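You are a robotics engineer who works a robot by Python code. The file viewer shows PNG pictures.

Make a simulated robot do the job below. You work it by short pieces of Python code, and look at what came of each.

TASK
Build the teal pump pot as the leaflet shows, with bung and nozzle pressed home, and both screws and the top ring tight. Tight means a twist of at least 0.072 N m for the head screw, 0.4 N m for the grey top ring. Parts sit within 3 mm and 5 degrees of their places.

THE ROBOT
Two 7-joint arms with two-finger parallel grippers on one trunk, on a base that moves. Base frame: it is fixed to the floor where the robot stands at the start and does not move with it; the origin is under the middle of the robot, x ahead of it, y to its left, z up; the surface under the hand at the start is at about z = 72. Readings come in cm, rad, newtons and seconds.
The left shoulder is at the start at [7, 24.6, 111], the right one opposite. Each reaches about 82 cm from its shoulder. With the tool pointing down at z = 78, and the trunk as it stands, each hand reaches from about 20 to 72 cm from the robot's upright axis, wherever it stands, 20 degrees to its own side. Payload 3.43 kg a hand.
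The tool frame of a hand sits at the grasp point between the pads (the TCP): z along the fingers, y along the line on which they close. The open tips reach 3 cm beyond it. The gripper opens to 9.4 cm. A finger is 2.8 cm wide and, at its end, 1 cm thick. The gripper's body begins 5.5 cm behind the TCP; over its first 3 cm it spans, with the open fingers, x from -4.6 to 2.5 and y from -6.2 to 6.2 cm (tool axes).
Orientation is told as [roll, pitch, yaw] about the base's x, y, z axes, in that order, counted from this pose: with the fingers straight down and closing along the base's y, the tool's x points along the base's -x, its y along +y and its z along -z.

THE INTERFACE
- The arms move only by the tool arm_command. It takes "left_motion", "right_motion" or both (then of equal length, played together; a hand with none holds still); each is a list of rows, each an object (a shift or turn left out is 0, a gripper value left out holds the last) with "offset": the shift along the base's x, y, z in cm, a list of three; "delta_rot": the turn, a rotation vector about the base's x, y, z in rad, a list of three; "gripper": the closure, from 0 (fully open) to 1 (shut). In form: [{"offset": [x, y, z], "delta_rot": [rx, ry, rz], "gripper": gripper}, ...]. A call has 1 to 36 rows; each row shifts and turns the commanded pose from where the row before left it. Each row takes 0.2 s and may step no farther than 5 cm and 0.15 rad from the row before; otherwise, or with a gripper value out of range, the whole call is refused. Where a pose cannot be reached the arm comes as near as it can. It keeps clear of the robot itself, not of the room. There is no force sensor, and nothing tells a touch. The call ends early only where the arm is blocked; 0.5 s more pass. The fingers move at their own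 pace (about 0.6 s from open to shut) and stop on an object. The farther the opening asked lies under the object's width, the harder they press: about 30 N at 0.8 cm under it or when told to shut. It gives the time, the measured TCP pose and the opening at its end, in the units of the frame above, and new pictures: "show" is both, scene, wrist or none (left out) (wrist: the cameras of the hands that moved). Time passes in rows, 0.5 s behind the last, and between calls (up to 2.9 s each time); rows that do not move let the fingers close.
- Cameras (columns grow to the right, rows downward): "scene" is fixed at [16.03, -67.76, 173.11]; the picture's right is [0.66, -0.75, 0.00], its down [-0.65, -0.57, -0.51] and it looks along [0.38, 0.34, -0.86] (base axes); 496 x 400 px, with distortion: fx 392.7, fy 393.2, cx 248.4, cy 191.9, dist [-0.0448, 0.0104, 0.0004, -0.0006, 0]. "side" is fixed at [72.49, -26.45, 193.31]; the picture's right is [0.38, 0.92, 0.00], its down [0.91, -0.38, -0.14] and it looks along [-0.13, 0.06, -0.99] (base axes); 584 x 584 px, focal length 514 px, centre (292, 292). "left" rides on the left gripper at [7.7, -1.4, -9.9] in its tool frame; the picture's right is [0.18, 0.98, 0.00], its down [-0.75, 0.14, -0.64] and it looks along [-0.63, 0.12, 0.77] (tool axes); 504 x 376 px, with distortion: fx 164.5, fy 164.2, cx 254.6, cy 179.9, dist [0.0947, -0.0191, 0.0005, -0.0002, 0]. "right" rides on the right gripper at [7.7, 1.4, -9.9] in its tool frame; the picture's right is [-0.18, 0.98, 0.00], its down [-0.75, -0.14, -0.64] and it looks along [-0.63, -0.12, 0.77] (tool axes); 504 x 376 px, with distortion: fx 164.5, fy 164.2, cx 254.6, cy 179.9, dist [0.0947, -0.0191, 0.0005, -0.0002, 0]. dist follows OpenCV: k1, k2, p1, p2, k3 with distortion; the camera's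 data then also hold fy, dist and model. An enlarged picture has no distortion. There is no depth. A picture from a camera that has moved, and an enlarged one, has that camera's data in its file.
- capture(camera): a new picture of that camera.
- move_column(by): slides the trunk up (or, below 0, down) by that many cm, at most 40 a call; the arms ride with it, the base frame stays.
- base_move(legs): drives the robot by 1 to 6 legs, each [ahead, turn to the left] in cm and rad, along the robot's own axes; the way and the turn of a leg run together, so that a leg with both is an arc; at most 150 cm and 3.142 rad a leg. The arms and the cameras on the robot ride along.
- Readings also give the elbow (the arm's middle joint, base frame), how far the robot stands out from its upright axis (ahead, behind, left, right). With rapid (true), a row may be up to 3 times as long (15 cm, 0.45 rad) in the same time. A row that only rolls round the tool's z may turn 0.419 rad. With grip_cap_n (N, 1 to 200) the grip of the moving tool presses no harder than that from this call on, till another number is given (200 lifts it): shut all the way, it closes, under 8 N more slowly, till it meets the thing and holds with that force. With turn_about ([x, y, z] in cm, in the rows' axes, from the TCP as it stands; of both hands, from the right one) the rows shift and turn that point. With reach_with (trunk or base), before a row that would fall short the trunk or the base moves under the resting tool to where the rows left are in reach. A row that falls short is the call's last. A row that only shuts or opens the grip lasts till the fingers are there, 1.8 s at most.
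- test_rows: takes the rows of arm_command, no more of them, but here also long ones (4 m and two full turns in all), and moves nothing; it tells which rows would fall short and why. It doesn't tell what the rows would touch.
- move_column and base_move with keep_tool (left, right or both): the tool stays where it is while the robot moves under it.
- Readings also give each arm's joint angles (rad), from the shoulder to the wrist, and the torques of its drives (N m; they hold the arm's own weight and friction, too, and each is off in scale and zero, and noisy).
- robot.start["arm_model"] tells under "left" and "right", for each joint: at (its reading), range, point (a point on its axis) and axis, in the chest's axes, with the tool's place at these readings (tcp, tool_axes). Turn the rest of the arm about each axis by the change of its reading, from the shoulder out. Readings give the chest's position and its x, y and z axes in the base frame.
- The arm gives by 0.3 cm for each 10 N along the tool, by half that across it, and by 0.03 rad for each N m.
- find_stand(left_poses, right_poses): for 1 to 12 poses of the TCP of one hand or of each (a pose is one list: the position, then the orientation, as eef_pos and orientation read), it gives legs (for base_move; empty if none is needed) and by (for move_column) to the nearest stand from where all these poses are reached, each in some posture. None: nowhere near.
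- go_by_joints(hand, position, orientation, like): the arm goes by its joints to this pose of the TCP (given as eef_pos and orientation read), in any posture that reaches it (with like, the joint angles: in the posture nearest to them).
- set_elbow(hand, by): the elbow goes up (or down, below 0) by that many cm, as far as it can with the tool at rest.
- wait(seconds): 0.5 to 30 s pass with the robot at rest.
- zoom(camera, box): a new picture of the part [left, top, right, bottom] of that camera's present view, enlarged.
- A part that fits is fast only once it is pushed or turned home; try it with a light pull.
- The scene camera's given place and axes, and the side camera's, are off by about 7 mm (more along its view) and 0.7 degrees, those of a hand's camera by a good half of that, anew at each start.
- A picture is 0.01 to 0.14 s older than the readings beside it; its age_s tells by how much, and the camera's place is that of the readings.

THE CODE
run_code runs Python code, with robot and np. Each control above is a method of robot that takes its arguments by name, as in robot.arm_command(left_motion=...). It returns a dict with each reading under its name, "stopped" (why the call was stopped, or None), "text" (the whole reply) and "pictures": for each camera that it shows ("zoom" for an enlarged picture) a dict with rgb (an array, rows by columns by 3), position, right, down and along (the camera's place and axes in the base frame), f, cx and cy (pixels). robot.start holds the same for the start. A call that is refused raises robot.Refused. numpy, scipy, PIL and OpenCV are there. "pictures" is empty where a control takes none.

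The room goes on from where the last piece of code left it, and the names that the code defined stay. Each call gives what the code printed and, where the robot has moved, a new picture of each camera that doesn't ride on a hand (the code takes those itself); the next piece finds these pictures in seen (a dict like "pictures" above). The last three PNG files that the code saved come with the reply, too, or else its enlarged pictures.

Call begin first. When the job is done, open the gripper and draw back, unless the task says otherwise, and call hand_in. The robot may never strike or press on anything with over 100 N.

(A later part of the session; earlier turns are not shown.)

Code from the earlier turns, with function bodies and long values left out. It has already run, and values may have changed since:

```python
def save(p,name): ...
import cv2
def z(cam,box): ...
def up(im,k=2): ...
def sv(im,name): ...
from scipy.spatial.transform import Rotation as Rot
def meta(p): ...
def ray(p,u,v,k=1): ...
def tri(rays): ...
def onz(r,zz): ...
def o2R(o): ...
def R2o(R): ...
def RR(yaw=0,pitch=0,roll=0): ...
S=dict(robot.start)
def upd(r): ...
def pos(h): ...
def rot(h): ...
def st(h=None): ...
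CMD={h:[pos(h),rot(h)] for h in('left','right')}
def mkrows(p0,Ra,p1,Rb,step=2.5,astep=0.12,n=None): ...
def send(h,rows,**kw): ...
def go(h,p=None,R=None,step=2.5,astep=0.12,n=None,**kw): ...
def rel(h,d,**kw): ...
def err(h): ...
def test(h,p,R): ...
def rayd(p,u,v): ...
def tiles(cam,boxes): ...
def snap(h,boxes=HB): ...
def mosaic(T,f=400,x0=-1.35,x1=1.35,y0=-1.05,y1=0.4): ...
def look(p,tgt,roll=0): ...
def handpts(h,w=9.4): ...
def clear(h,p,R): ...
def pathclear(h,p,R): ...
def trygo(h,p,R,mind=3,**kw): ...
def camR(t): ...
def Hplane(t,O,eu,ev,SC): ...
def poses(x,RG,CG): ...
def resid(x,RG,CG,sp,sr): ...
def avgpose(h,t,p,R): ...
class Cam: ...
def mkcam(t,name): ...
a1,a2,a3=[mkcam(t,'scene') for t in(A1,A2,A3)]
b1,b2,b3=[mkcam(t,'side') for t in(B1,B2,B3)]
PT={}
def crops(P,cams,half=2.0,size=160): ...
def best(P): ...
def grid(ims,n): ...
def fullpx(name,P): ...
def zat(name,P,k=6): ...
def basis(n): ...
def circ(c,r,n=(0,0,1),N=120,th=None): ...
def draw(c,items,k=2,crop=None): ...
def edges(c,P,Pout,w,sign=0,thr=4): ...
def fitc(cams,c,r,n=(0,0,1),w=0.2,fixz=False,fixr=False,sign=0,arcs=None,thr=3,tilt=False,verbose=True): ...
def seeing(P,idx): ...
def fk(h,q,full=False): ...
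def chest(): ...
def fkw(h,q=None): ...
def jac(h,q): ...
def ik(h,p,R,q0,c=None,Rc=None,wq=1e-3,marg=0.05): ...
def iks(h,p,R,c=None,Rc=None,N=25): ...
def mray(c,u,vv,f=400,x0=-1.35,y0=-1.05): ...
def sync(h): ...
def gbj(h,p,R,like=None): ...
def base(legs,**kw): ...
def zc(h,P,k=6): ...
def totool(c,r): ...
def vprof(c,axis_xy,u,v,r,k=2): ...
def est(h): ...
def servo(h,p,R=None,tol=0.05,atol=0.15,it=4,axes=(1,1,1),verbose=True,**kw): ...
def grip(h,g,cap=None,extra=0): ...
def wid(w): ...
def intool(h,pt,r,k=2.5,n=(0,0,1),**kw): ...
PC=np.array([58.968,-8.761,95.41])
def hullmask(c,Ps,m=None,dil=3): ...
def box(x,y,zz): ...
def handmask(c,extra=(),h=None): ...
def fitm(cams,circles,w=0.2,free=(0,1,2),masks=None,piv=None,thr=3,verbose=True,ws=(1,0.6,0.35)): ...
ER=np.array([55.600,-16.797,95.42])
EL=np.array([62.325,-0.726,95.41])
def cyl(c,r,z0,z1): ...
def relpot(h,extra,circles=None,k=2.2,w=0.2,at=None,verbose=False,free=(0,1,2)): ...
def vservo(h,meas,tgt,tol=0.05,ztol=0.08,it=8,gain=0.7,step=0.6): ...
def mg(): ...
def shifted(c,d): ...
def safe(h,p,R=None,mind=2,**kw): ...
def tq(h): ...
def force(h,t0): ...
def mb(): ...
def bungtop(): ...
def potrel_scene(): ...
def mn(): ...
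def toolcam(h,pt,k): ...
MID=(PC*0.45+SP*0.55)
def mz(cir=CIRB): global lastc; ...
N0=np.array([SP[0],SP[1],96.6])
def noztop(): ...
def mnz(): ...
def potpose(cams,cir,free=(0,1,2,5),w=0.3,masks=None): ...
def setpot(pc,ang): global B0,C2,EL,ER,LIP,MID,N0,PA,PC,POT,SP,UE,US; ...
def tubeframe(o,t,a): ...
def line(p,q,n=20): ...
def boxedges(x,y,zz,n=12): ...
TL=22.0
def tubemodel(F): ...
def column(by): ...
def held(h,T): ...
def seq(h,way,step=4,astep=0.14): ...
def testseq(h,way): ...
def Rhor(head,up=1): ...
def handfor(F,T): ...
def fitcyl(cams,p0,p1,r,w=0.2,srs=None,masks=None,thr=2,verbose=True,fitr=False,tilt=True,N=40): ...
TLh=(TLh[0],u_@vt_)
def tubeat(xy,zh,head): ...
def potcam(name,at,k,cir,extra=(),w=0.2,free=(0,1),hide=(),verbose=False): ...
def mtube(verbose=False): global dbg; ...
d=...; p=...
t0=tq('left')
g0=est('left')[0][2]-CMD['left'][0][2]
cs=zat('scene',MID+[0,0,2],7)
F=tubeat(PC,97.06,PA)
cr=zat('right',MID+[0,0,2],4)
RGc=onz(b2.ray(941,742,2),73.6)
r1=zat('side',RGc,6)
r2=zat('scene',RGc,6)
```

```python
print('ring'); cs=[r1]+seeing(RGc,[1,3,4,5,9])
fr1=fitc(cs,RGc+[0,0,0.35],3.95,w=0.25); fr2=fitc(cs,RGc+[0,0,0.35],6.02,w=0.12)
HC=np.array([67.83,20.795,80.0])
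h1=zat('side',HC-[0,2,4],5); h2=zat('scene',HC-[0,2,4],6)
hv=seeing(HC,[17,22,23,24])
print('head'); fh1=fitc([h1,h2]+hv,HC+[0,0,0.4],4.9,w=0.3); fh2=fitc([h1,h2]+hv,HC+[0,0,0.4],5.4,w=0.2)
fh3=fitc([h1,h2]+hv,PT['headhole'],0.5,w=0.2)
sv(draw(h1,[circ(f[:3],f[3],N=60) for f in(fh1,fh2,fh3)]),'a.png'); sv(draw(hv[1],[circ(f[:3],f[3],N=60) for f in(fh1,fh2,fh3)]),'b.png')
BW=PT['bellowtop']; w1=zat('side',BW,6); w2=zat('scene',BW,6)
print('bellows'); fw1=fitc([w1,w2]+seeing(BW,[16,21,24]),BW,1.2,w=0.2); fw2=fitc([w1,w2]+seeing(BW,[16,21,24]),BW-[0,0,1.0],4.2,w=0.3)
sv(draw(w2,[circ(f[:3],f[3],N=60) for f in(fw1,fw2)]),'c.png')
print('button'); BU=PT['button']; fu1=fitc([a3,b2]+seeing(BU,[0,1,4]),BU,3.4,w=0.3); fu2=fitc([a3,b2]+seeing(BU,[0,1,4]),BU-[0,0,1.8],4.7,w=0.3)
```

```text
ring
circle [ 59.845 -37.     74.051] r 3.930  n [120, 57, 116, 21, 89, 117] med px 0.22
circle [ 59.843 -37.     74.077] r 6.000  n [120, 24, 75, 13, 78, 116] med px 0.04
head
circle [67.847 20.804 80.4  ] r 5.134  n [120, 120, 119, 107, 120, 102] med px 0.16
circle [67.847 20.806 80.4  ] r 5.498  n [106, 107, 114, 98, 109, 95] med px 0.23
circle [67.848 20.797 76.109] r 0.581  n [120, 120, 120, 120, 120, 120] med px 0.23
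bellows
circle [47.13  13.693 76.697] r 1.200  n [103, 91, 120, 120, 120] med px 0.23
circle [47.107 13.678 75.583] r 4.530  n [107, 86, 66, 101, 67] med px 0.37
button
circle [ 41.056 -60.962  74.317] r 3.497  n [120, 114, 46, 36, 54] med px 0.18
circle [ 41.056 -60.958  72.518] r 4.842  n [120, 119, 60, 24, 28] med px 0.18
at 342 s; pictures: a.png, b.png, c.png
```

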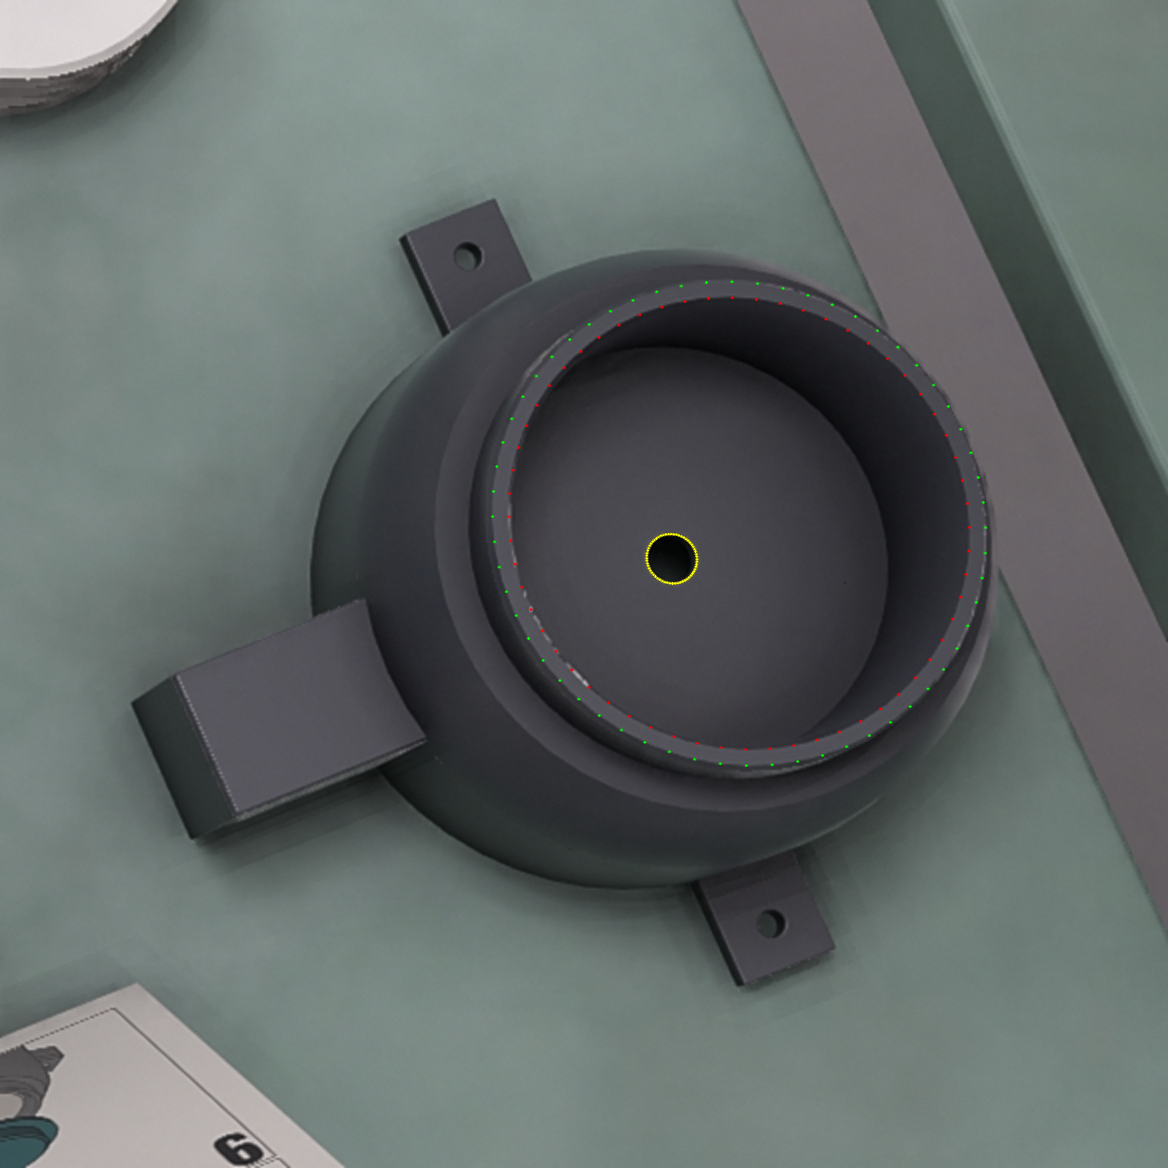

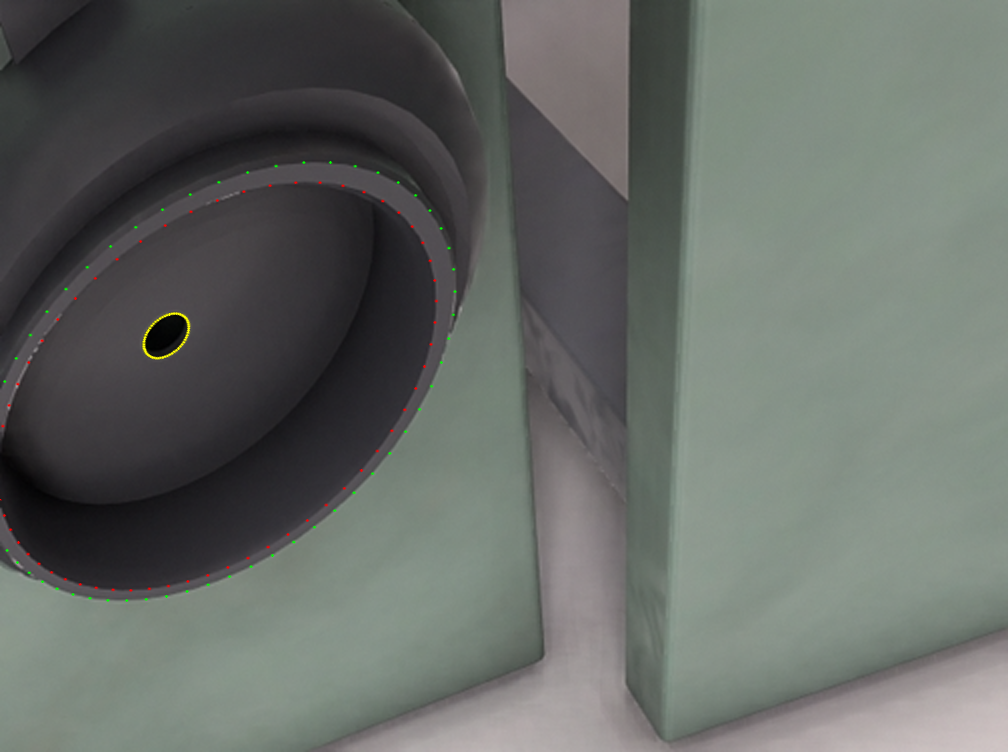

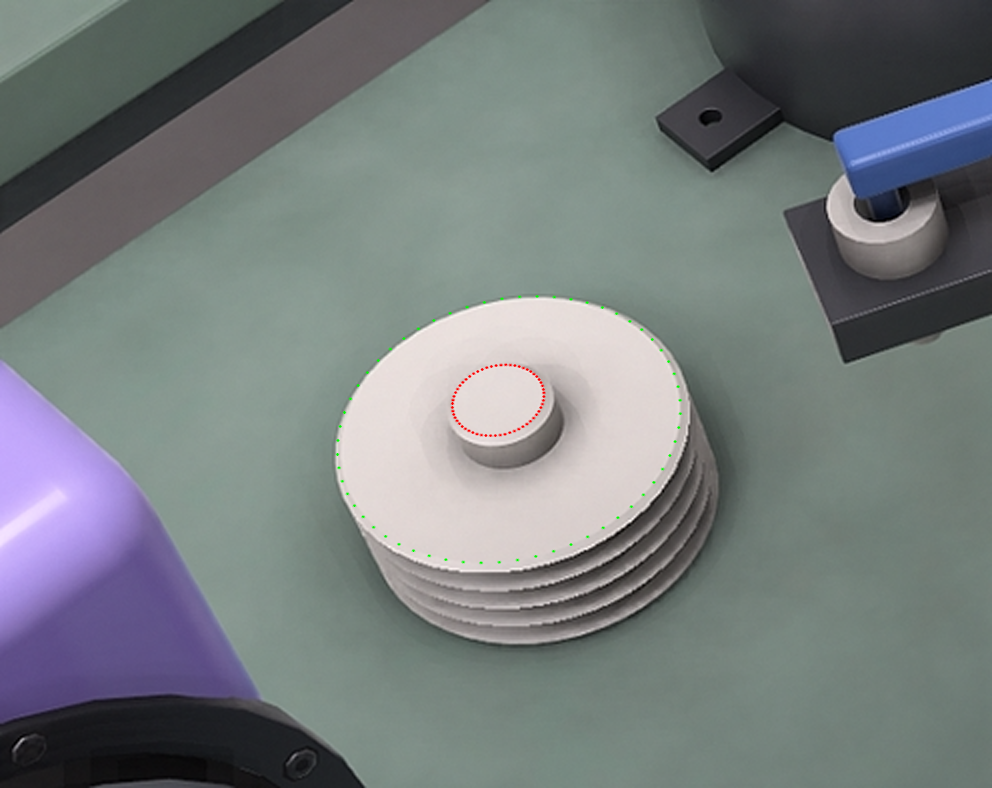

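```python
HC=np.array([67.847,20.803,80.4])
he1=fitc([h1,h2]+seeing(PT['headear1'],[17,23,24]),PT['headear1'],0.3,w=0.12); he2=fitc([h1]+seeing(PT['headear2'],[]),np.r_[PT['headear2'][:2],he1[2]],0.3,w=0.12,fixz=True)
print(np.degrees(np.arctan2(*(he2[:2]-he1[:2])[::-1])),np.linalg.norm(he2[:2]-he1[:2]),(he1[:2]+he2[:2])/2)
for uv in[(178,675),(237,812),(362,600),(425,740)]: print(onz(h1.ray(*uv,2),76.1))
for uv in[(133,705),(193,838)]: print(onz(h1.ray(*uv,2),72.05))
k1=mkcam(z('scene',[0,0,124,100]),'scene'); sv(draw(k1,[line([45,42,72],[45,42,102],7),line([65,42,72],[65,42,102],7)]),'a.png')
k2=zat('right',[55,42,85],4); sv(draw(k2,[line([45,42,72],[45,42,102],7),line([65,42,72],[65,42,102],7)]),'b.png')
```

```text
circle [59.125 20.955 72.426] r 0.343  n [93, 95, 71, 120, 120] med px 0.25
circle [76.535 20.652 72.426] r 0.338  n [120] med px 0.20
-0.9980944137970953 17.412380746622947 [67.83  20.804]
[65.936  9.113 76.1  ]
[69.358  9.026 76.1  ]
[65.979 13.776 76.1  ]
[69.507 13.726 76.1  ]
[65.955  9.052 72.05 ]
[69.414  9.029 72.05 ]
at 342 s; pictures: a.png, b.png
```

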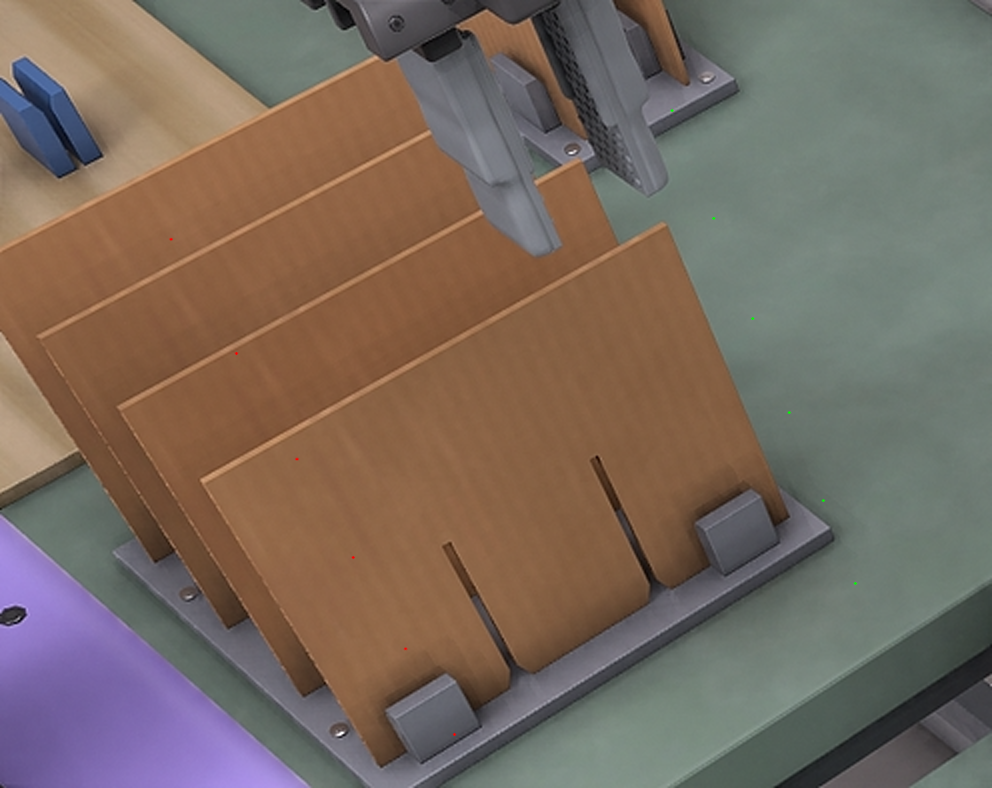

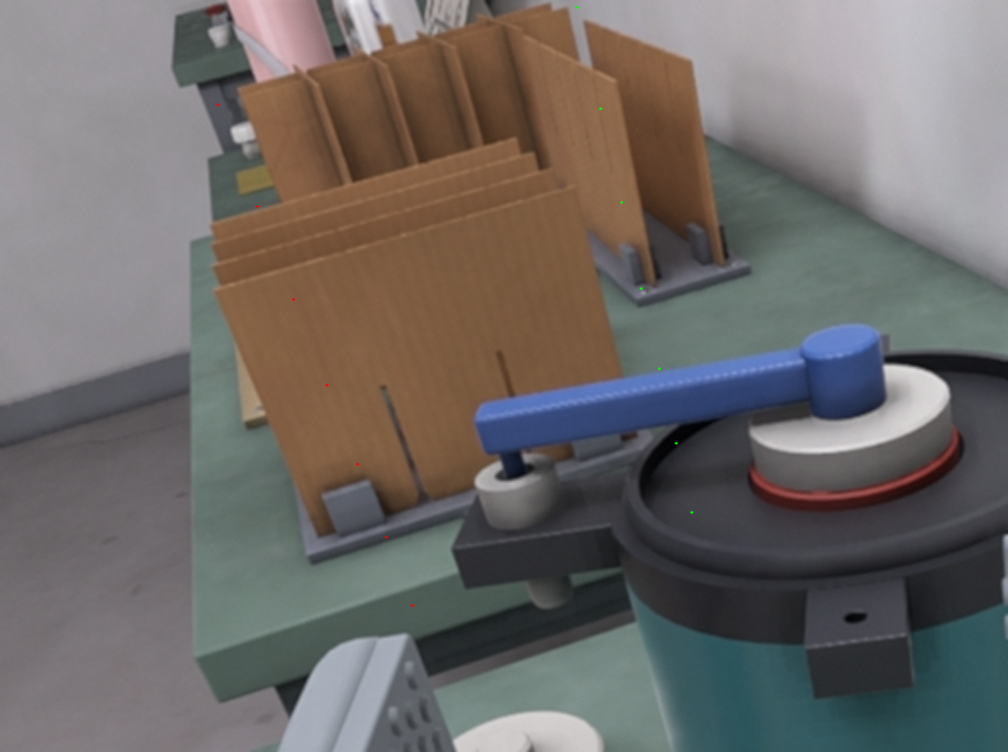

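```python
POTH=99.0
HA=-1.0
def headcirc(c,ang):
    u=np.array([np.cos(np.radians(ang)),np.sin(np.radians(ang)),0]); c=np.array(c,float)
    return [(c,5.134),(c,5.498),(c-[0,0,4.29],0.581),(c-8.706*u-[0,0,7.975],0.341),(c+8.706*u-[0,0,7.975],0.341)]
grip('left',wid(6.0))
safe('left',[64,21,100],RR(-40),step=3)
safe('left',[HC[0],HC[1],86],RR(HA),step=2.5)
def mh():
    c=zat('left',HC-[2,0,4],2.0); x,P=fitm([c],headcirc(HC,HA),w=0.25,masks=[handmask(c)],verbose=False); global lastc; lastc=(c,P); return c.hp-x[:3]
print(mh())
go('left',CMD['left'][0]+np.r_[HC[:2]-mh()[:2],-3.8],step=1)
vservo('left',mh,[HC[0],HC[1],81.75],tol=0.08,ztol=0.12,it=5)
sv(draw(*lastc),'a.png'); st('left')
r=send('left',[{'gripper':wid(7.4)}],grip_cap_n=25); print(S['left_grip_width'])
r=send('left',[{'gripper':0.0},{},{}],grip_cap_n=25); print(S['left_grip_width'])
print(mh()); sv(draw(*lastc),'b.png')
```

```text
[68.026 20.97  86.393]
  vs 0 [67.651 20.884 82.698] e [ 0.196 -0.081 -0.948] cmd [67.668 20.636 82.2  ]
  vs 1 [67.804 20.774 82.034] e [ 0.043  0.029 -0.284] cmd [67.805 20.579 81.536]
  vs 2 [67.887 20.824 81.804] e [-0.04  -0.021 -0.054] cmd [67.836 20.6   81.337]
left [67.87 20.76 81.74] [-0.06  0.11 -1.26] w 6.02 q [ 1.354  0.906  1.326  1.468 -1.286 -1.354  0.962] tq [12.63 -0.17  7.76 -0.59 -0.15  0.31 -0.03] elb [41.03, 35.29, 114.87]
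7.38
7.77
[67.91  20.835 81.77 ]
at 356 s; pictures: scene, side, a.png, b.png
```

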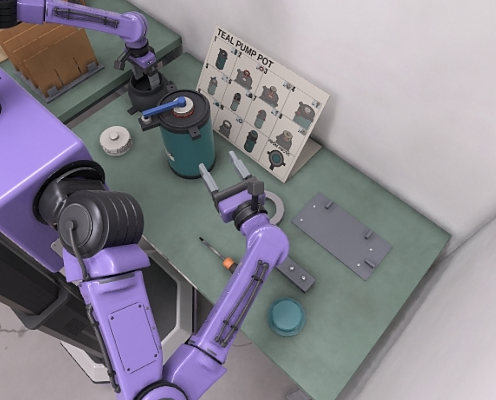

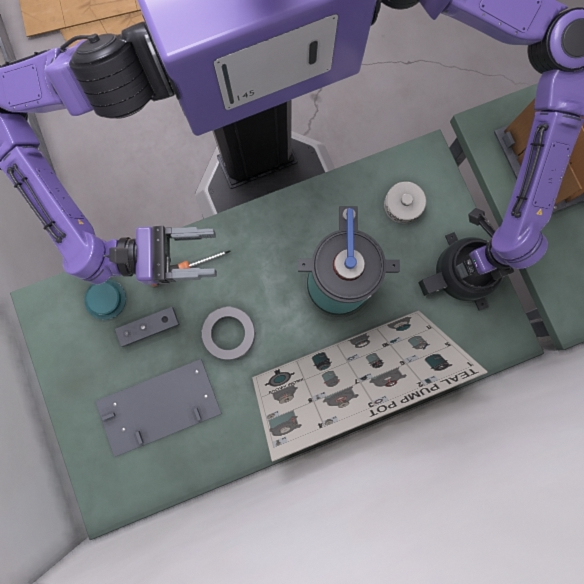

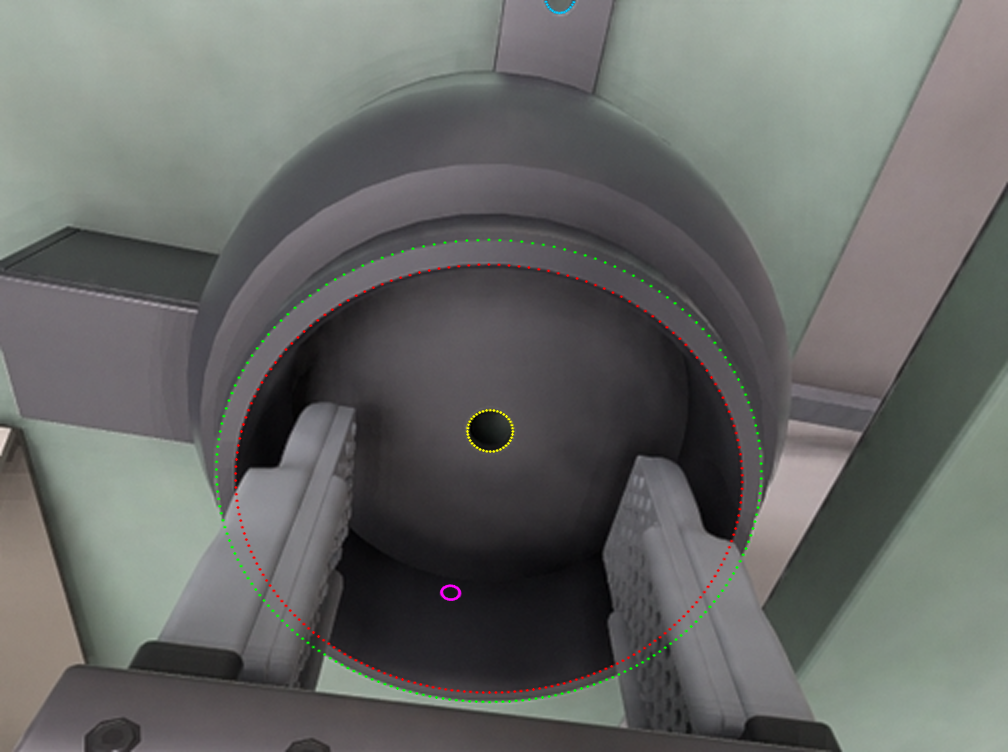

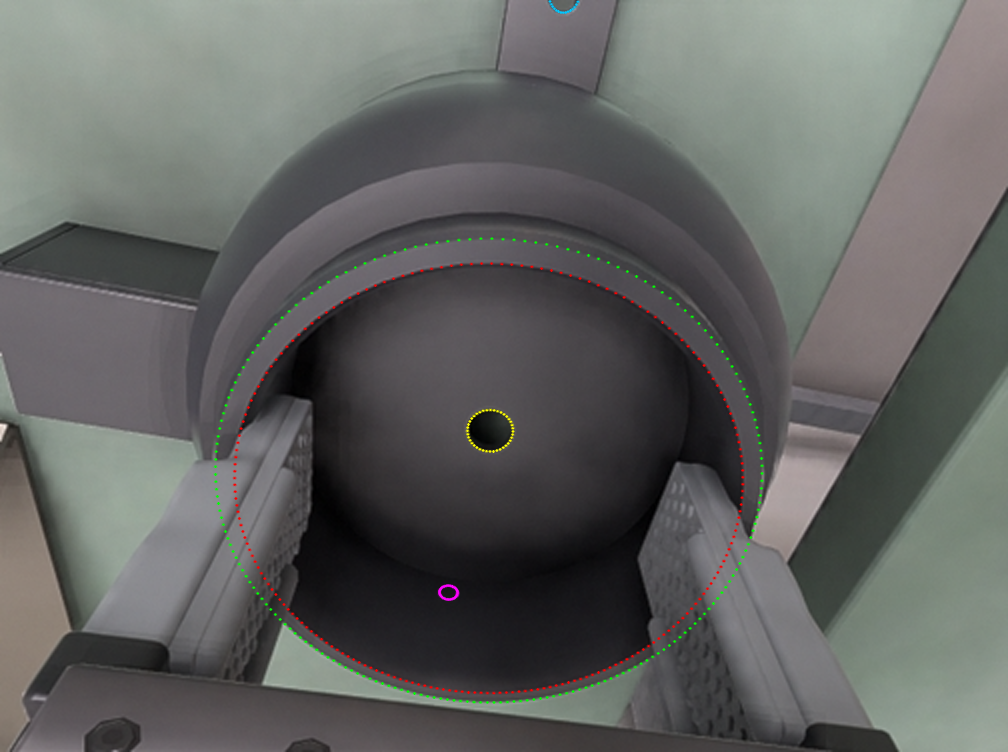

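```python
def headtool():
    ct=toolcam('left',[3.5,0,5],1.7)
    w=S['left_grip_width']/2
    m=hullmask(ct,[box((-1.5,1.5),(s*(w-0.1),s*(w+1.15)),(3.05,0)) for s in(1,-1)]+[box((-1.6,1.6),(s*(w-0.1),s*(w+1.9)),(1.2,-5.5)) for s in(1,-1)]+[box((-4.6,2.5),(-6.2,6.2),(-5.4,-8.5))])
    c0=np.array([0,0,1.37]); cir=[(c0,5.134),(c0,5.498),(c0+[0,0,4.29],0.581),(c0+[8.706,0,7.975],0.341)]
    x,P=fitm([ct],cir,w=0.2,free=(0,1,2,3,4,5),masks=[m]); global lastc; lastc=(ct,P); return c0+x[:3],Rot.from_rotvec(x[3:]).as_matrix()
print(headtool())
t0=tq('left'); rel('left',[0,0,1.0],step=0.3); print(force('left',t0)); HT=headtool()
upd(robot.wait(seconds=2)); HT=headtool(); print(S['left_grip_width'])
sv(draw(*lastc),'a.png')
```

```text
fitm d [ 0.06  -0.026 -0.004] deg [-0.111 -0.062  0.314] n [109, 101, 40, 40] med px 0.01
(array([ 0.06 , -0.026,  1.366]), array([[ 1.   , -0.005, -0.001],
       [ 0.005,  1.   ,  0.002],
       [ 0.001, -0.002,  1.   ]]))
[ 0.223 -0.477 -2.434]
fitm d [ 0.06  -0.026 -0.005] deg [-0.107 -0.042  0.281] n [109, 102, 40, 40] med px 0.01
fitm d [ 0.06  -0.026 -0.004] deg [-0.11  -0.043  0.29 ] n [109, 101, 40, 40] med px 0.01
7.77
at 362 s; pictures: scene, side, a.png
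```

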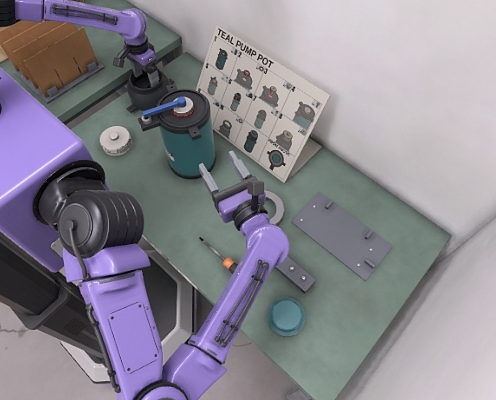

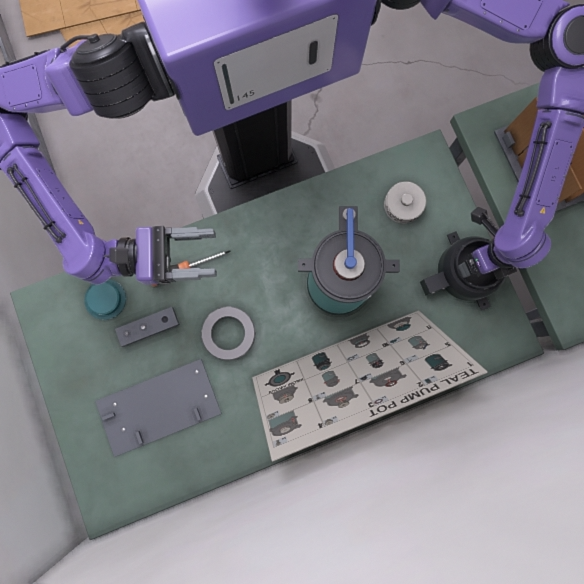

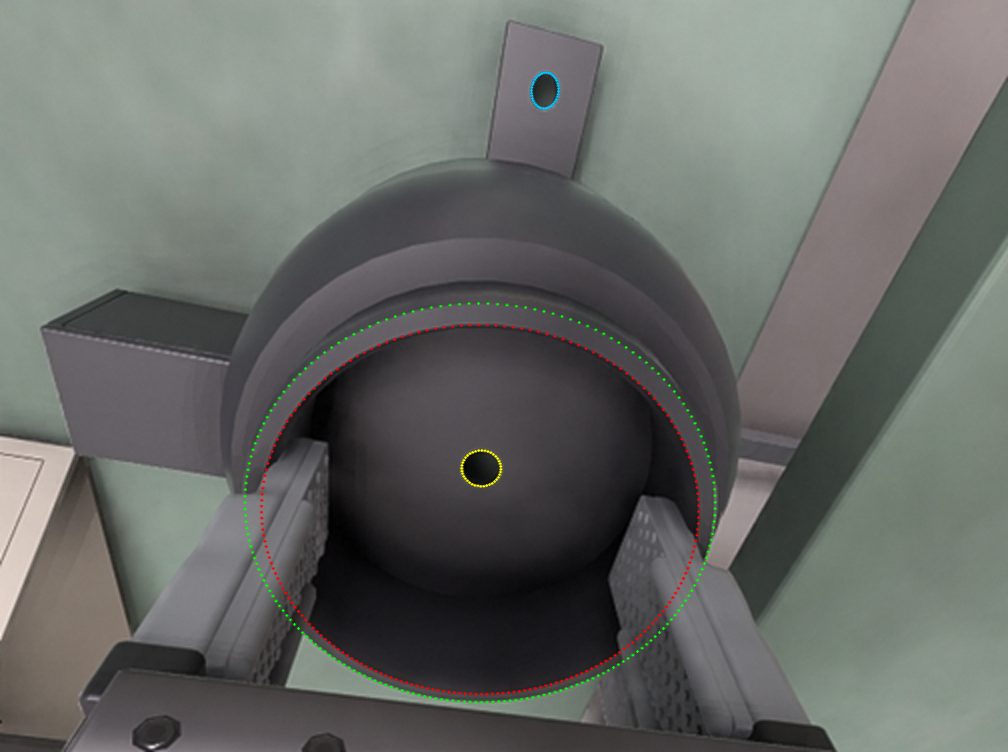

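```python
def headworld(zbot,xy=None):
    xy=PC[:2] if xy is None else xy
    Rh=np.array([UE,np.cross([0,0,-1],UE),[0,0,-1]]).T
    return np.array([xy[0],xy[1],zbot+8.37]),Rh
ph,Rh_=handfor(headworld(101.0),HT); print(ph,np.degrees(R2o(Rh_)))
way=[([66.5,20.8,98],RR(-1.2)),([64,20,111],RR(-20)),([61,12,111.3],RR(-80)),(ph+[0,0,0.3],Rh_)]
t=testseq('left',way); print(t); assert 'every row' in t
send('left',seq('left',way,2,0.1)); st('left')
HT=headtool()
safe('right',[50,-30,101],Rhor(67),step=2)
F=held('left',HT); print(F)
def headmodel(F):
    o,R=F
    M=[circ([0,0,0],5.498,N=60),np.vstack([circ([s*8.706,0,7.975],0.341,N=16) for s in(1,-1)]),circ([0,0,8.37],7.1,N=90)]
    return [o+m@R.T for m in M]
cr=zat('right',PC+[0,0,3],2.6); sv(draw(cr,headmodel(F)+[circ(ER,0.278,N=12)]),'a.png')
cs=zat('scene',PC+[-1,0,5],4); sv(draw(cs,headmodel(F)+[circ(ER,0.278,N=12)]),'b.png')
cd=zat('side',PC+[-1,0,3],4); sv(draw(cd,headmodel(F)+[circ(ER,0.278,N=12),circ(EL,0.278,N=12)]),'c.png')
```

```text
[ 58.935  -8.821 110.736] [  -0.11     0.043 -112.986]
every row is in reach
left [ 59.15  -8.59 111.56] [  -0.23    0.23 -112.7 ] w 7.77 q [ 1.721  0.4    1.693  1.726 -0.656 -2.149  0.127] tq [14.01 -0.67  9.31 -2.1  -0.21  0.25 -0.05] elb [49.5, 23.12, 125.29]
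fitm d [ 0.06  -0.028 -0.001] deg [-0.06  -0.1    0.267] n [109, 82, 40, 40] med px 0.07
(array([ 59.123,  -8.351, 110.223]), array([[ 0.389,  0.921, -0.002],
       [ 0.921, -0.389,  0.001],
       [-0.   , -0.002, -1.   ]]))
at 375 s; pictures: scene, side, a.png, b.png, c.png
```

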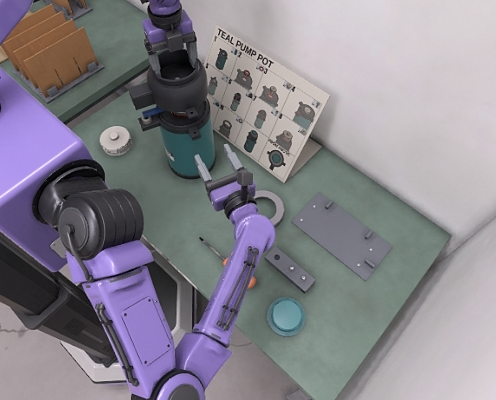

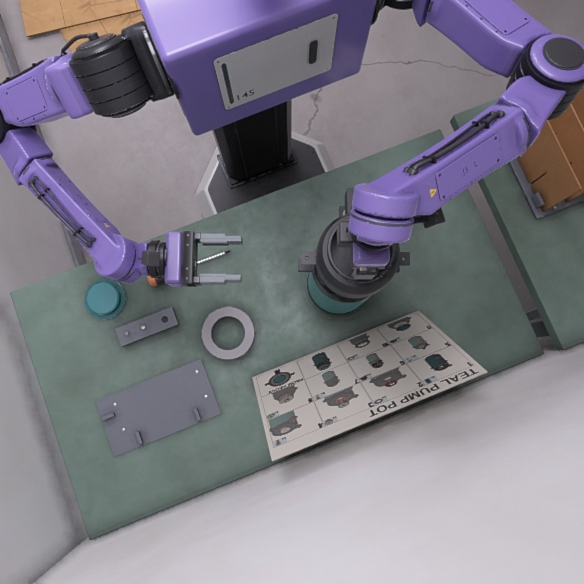

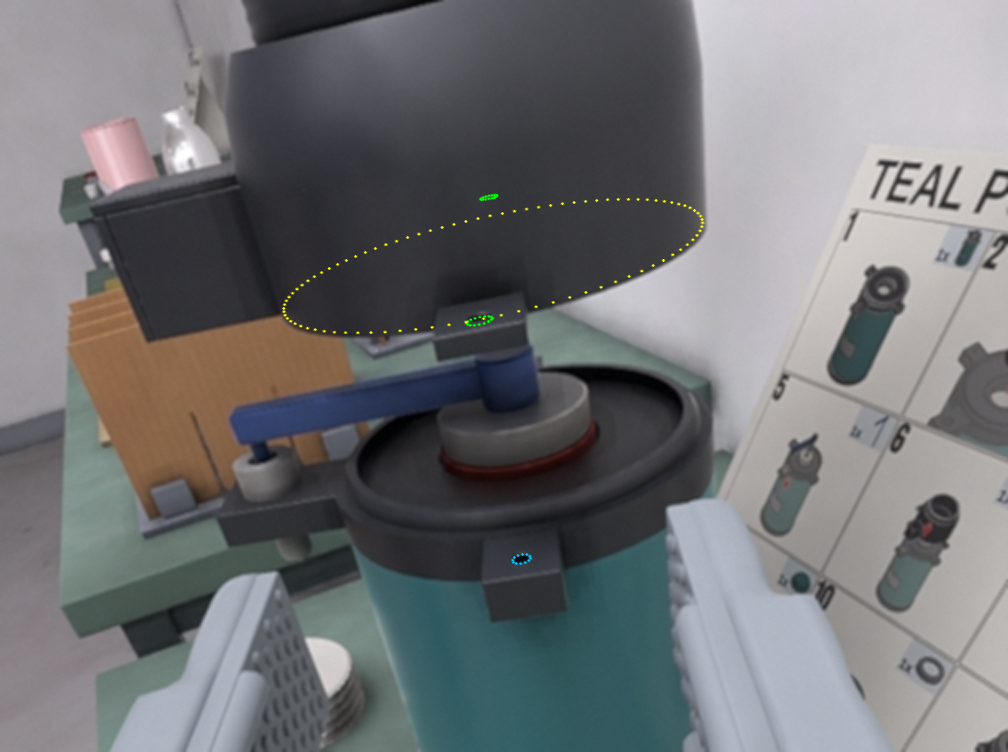

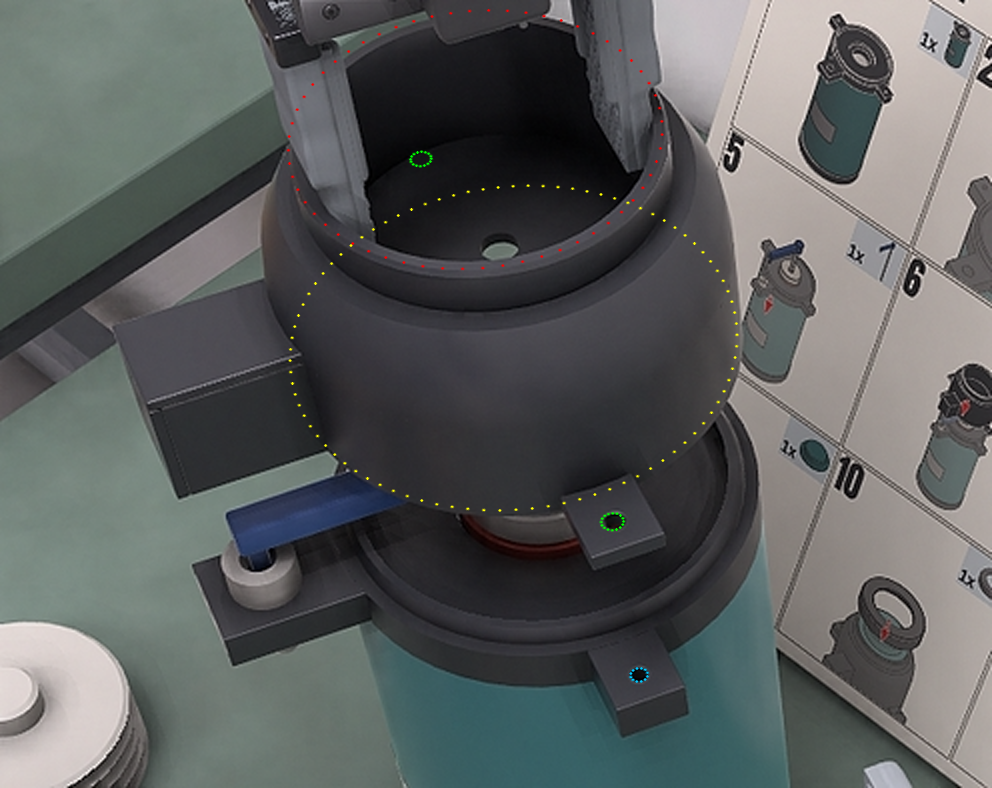

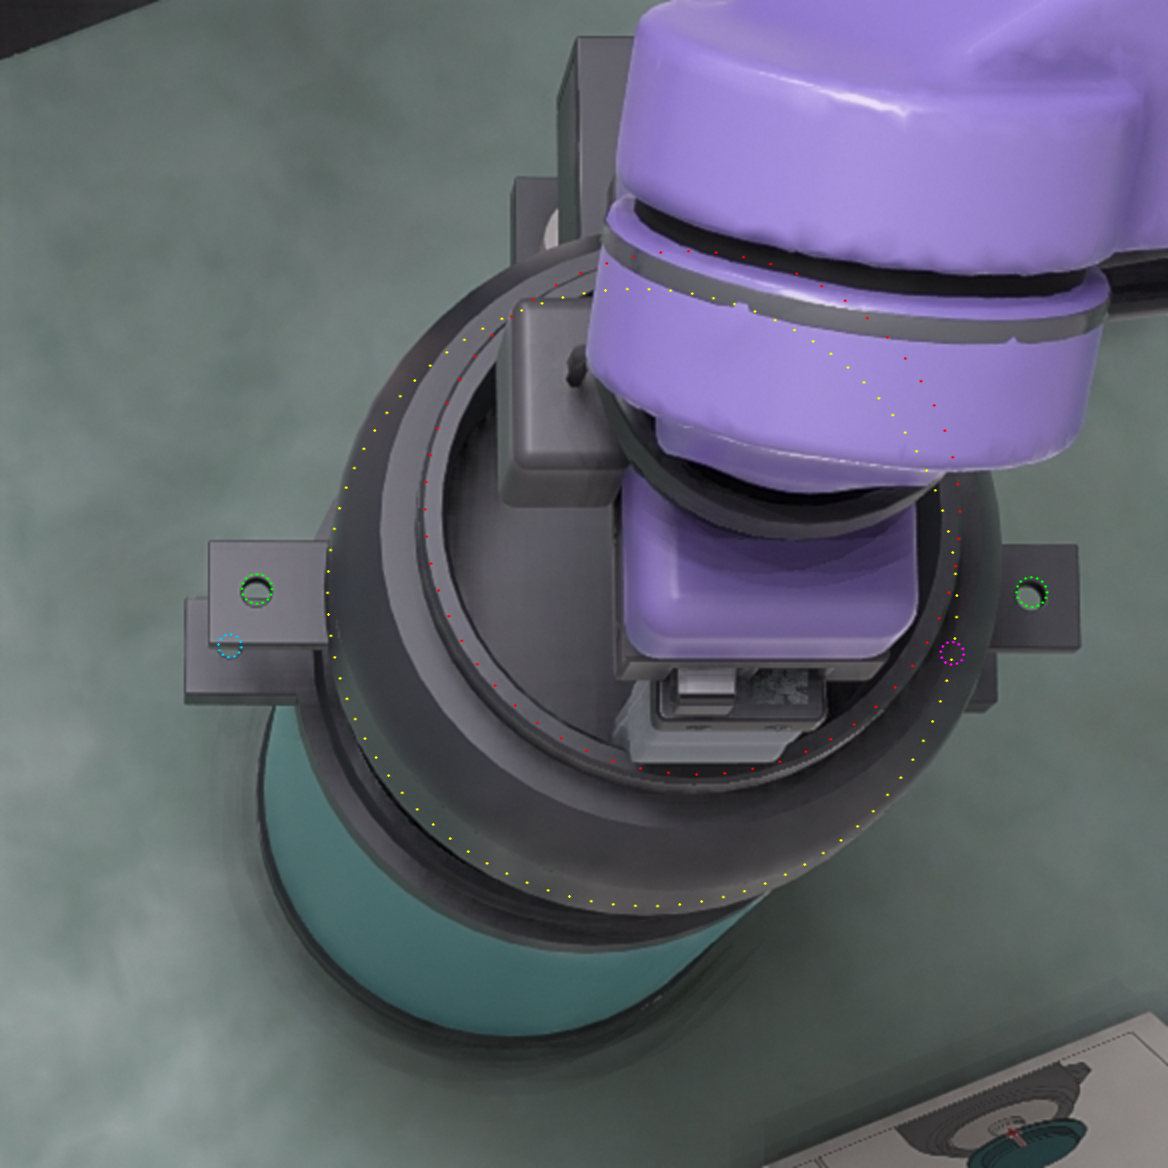

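```python
def mhead(F=None,verbose=False):
    F=held('left',HT) if F is None else F; o,R=F
    e1=o+R@[8.706,0,7.975]; e2=o+R@[-8.706,0,7.975]; mid=(e1+e2)/2
    cd=zat('side',mid,4.5); cs=zat('scene',e2,8); cd2=zat('side',e2,8); cd1=zat('side',e1,8)
    f2=fitc([cs,cd2],e2,0.341,w=0.2,fixr=True,verbose=verbose); f1=fitc([cd1],np.r_[e1[:2],e1[2]+f2[2]-e2[2]],0.341,w=0.2,fixr=True,fixz=True,verbose=verbose)
    c=(f1[:3]+f2[:3])/2; d=f1[:3]-f2[:3]; ang=np.degrees(np.arctan2(d[1],d[0]))
    global dbg; dbg=(cs,cd1,cd2,f1,f2)
    return np.r_[c[:2],c[2]-0.395],ang+90-PA,np.linalg.norm(d)
def headservo(zt,tol=0.05,atol=0.2,it=6):
    for k in range(it+1):
        p,a,L=mhead(); e=np.r_[PC[:2],zt]-p; F=held('left',HT); tilt=np.cross(F[1][:,2],[0,0,-1])
        print('  hs',p,'yaw %.2f L %.3f'%(a,L),'tilt',np.degrees(tilt[:2]),'hand z',F[0][2]-8.37)
        if (np.linalg.norm(e[:2])<tol and abs(a)<atol and abs(e[2])<0.2) or k==it: return
        assert np.linalg.norm(e)<1.5
        Rn=Rot.from_rotvec(0.7*np.array([tilt[0]*.7,tilt[1]*.7,-np.radians(a)])).as_matrix()
        go('left',p+Rn@(CMD['left'][0]-p)+0.7*e,Rn@CMD['left'][1],step=0.5)
print(mhead(verbose=True))
rel('left',[-0.15,-0.3,-1.8],step=0.7)
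headservo(99.7,tol=0.1)
t0=tq('left')
for k in range(4):
    rel('left',[0,0,-0.8],step=0.4); print(mhead(),force('left',t0))
    assert force('left',t0)[2]<7
headservo(96.4)
cr=zat('right',PC+[0,0,1],2.6); sv(draw(cr,[circ(ER,0.278,N=12)]),'a.png')
```

```text
circle [ 55.793 -16.383 102.2  ] r 0.341  n [120, 119] med px 0.33
circle [ 62.553  -0.359 102.202] r 0.341  n [113] med px 0.20
(array([ 59.173,  -8.371, 101.806]), np.float64(0.40158914812781177), np.float64(17.392274764174367))
  hs [ 58.824  -8.879 100.079] yaw -0.10 L 17.266 tilt [-0.022 -0.096] hand z 100.0086437411391
  hs [58.897 -8.743 99.841] yaw 0.37 L 17.399 tilt [-0.034 -0.151] hand z 99.80365517878951
  hs [58.915 -8.771 99.805] yaw -0.14 L 17.416 tilt [ 0.032 -0.068] hand z 99.74679618362512
(array([58.906, -8.746, 98.98 ]), np.float64(-0.1382196662488866), np.float64(17.39402110242104)) [-0.081  0.959  0.485]
(array([58.879, -8.729, 98.139]), np.float64(-0.17578710919261198), np.float64(17.400860488748304)) [0.327 0.45  0.197]
(array([58.91 , -8.74 , 97.326]), np.float64(-0.14000437206743754), np.float64(17.408661294799263)) [0.545 0.353 0.639]
(array([58.98 , -8.617, 96.535]), np.float64(-0.15614102145605102), np.float64(17.41364280380754)) [0.289 0.541 0.177]
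  hs [58.983 -8.618 96.535] yaw -0.14 L 17.413 tilt [-0.015 -0.089] hand z 96.45400869483632
  hs [58.934 -8.708 96.493] yaw -0.15 L 17.406 tilt [-0.015 -0.117] hand z 96.41448837629903
at 391 s; pictures: scene, side, a.png
```

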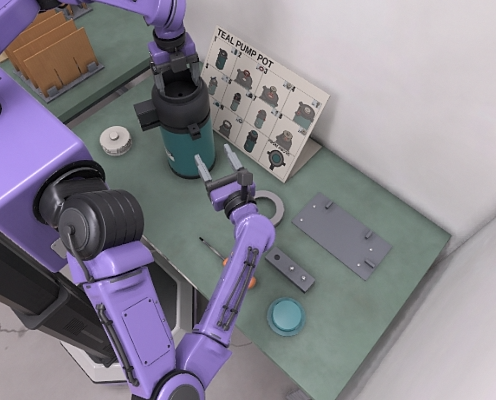

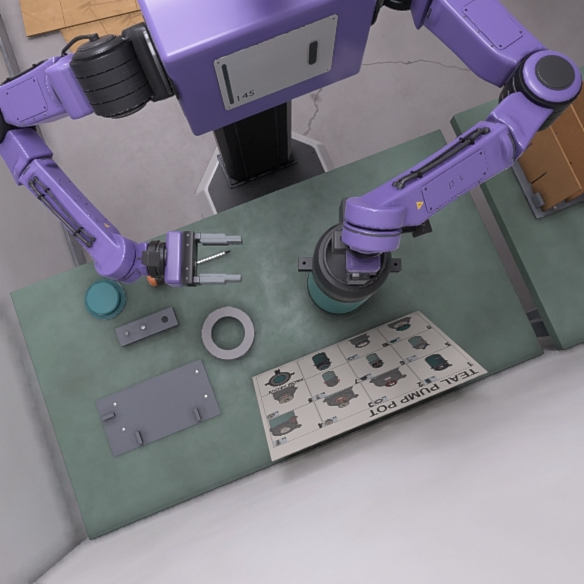

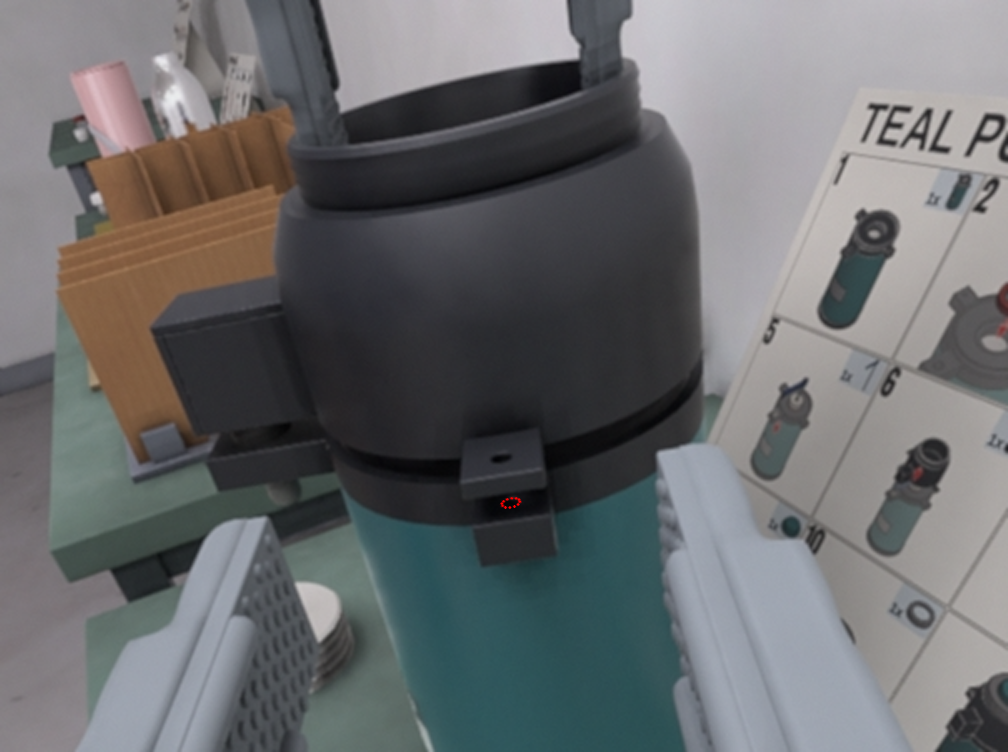

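```python
t0=tq('left'); g0=est('left')[0][2]-CMD['left'][0][2]
p,a,L=mhead()
for k in range(9):
    e=np.r_[0.5*(PC[:2]-p[:2]),-0.22]; Rn=Rot.from_rotvec([0,0,-0.5*np.radians(a)]).as_matrix()
    go('left',CMD['left'][0]+e,Rn@CMD['left'][1]); p,a,L=mhead(); F_=force('left',t0); give=est('left')[0][2]-CMD['left'][0][2]-g0
    print(p,'yaw %.2f give %.2f'%(a,give),F_)
    if give>0.25 or F_[2]>6: break
cs,cd1,cd2,f1,f2=dbg
def zoomcrop(c,P,half,size=500,items=()):
    u=c.proj(P); s=size/(2*half*c.f/c.depth(P)); M=np.array([[s,0,size/2-u[0]*s],[0,s,size/2-u[1]*s]])
    im=cv2.warpAffine(c.rgb,M,(size,size),flags=cv2.INTER_CUBIC); cols=[(255,0,0),(0,255,0),(255,255,0),(0,200,255),(255,0,255)]
    for i,Q in enumerate(items):
        for q in (c.proj(np.atleast_2d(Q))-u)*s+size/2: cv2.circle(im,(int(q[0]*8),int(q[1]*8)),8,cols[i%5],-1,cv2.LINE_AA,3)
    return im
def bright(im,g=0.6): return (255*(im/255.)**g).astype(np.uint8)
cl=zat('left',EL,6); cr=zat('right',ER,6)
sv(grid([zoomcrop(c,P,1.8) for c,P in[(cd1,EL),(cd2,ER),(cl,EL),(cr,ER)]],2),'a.png')
```

```text
[58.91  -8.812 96.231] yaw -0.16 give -0.08 [-0.036 -0.264  0.185]
[58.838 -8.698 95.993] yaw -0.16 give -0.03 [ 0.777 -1.779 -2.035]
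[58.909 -8.705 95.797] yaw 0.31 give -0.05 [-0.159  0.018 -0.091]
[58.859 -8.796 95.624] yaw 0.35 give 0.02 [ 1.937 -1.775  0.893]
[58.824 -8.783 95.619] yaw -0.01 give 0.20 [ 1.304 -1.419  5.868]
[58.812 -8.766 95.625] yaw -0.11 give 0.43 [-0.633 -1.08  10.386]
at 403 s; pictures: scene, side, a.png
```

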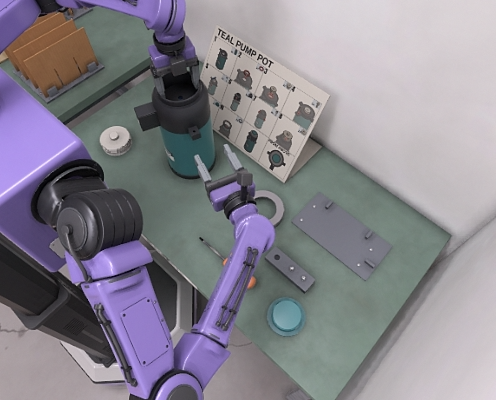

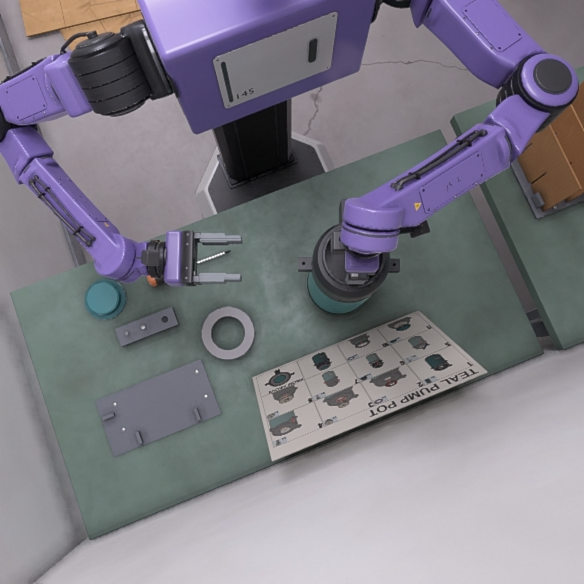

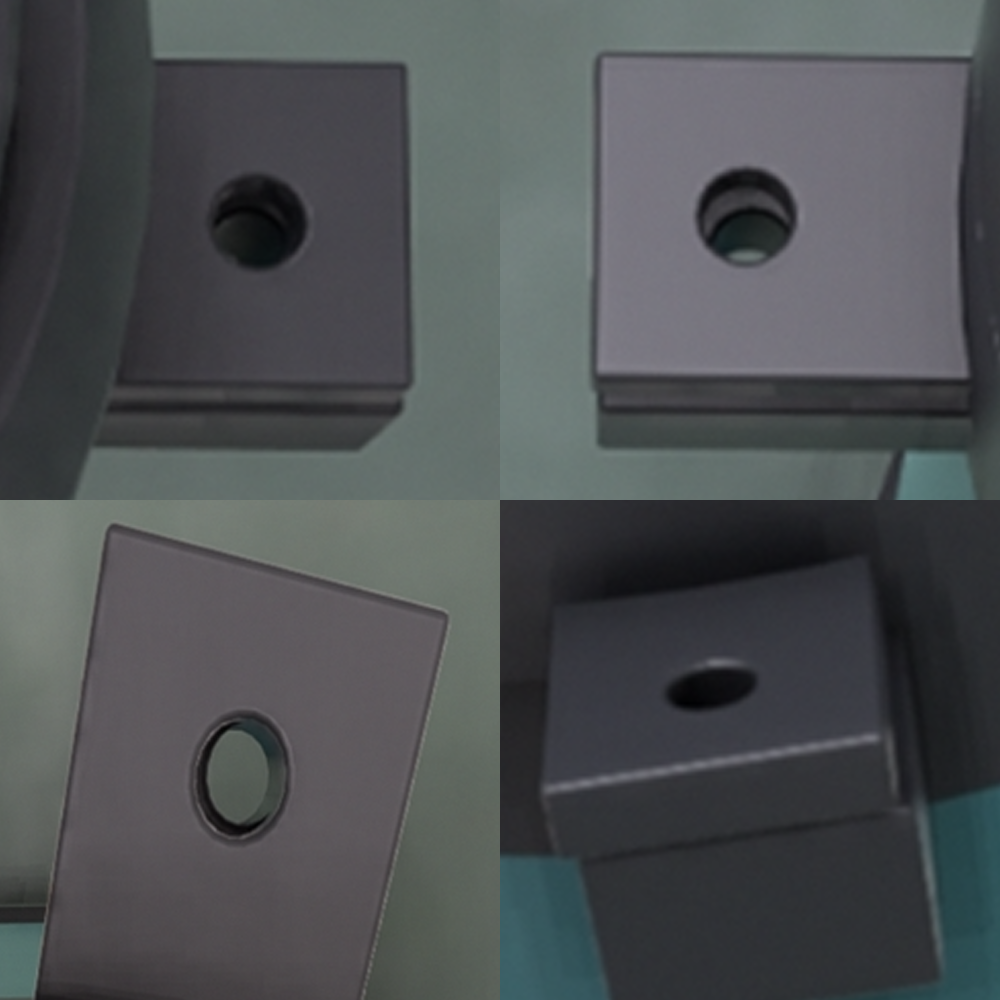

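```python
rel('left',[0,0,0.25])
print(mhead())
def Rtilt(head,pitch):  # tool horizontal, camera on top, tipped up by pitch (deg)
    R=Rhor(head); return Rot.from_rotvec(np.radians(pitch)*np.cross(R[:,2],[0,0,1])).as_matrix()@R
p=np.array([50,-28,89.5]); print(pathclear('right',p,Rhor(67)))
safe('right',p,Rhor(67),step=2.5); st('right')
cr=zat('right',ER,6); cw=zat('right',PC-UE*5,2.5)
sv(bright(draw(cr,[circ(ER,0.278,N=12),circ(ER+[0,0,0.6],0.341,N=12)])),'a.png'); sv(bright(draw(cw,[])),'b.png')
```

```text
(array([58.862, -8.776, 95.619]), np.float64(-0.16567421118733705), np.float64(17.4123511348949))
{'pot': 7.1, 'leaf': 20.4, 'table': 12.5, 'wall': 33.6}
right [ 49.94 -28.22  89.47] [-138.43   89.61  108.86] w 6.02 q [ 2.559  2.327 -0.08   2.004 -0.386 -0.981  1.414] tq [ 2.6  -6.08  4.87  5.73  0.57 -0.02  0.  ] elb [13.06, -55.92, 101.69]
at 408 s; pictures: scene, side, a.png, b.png
```

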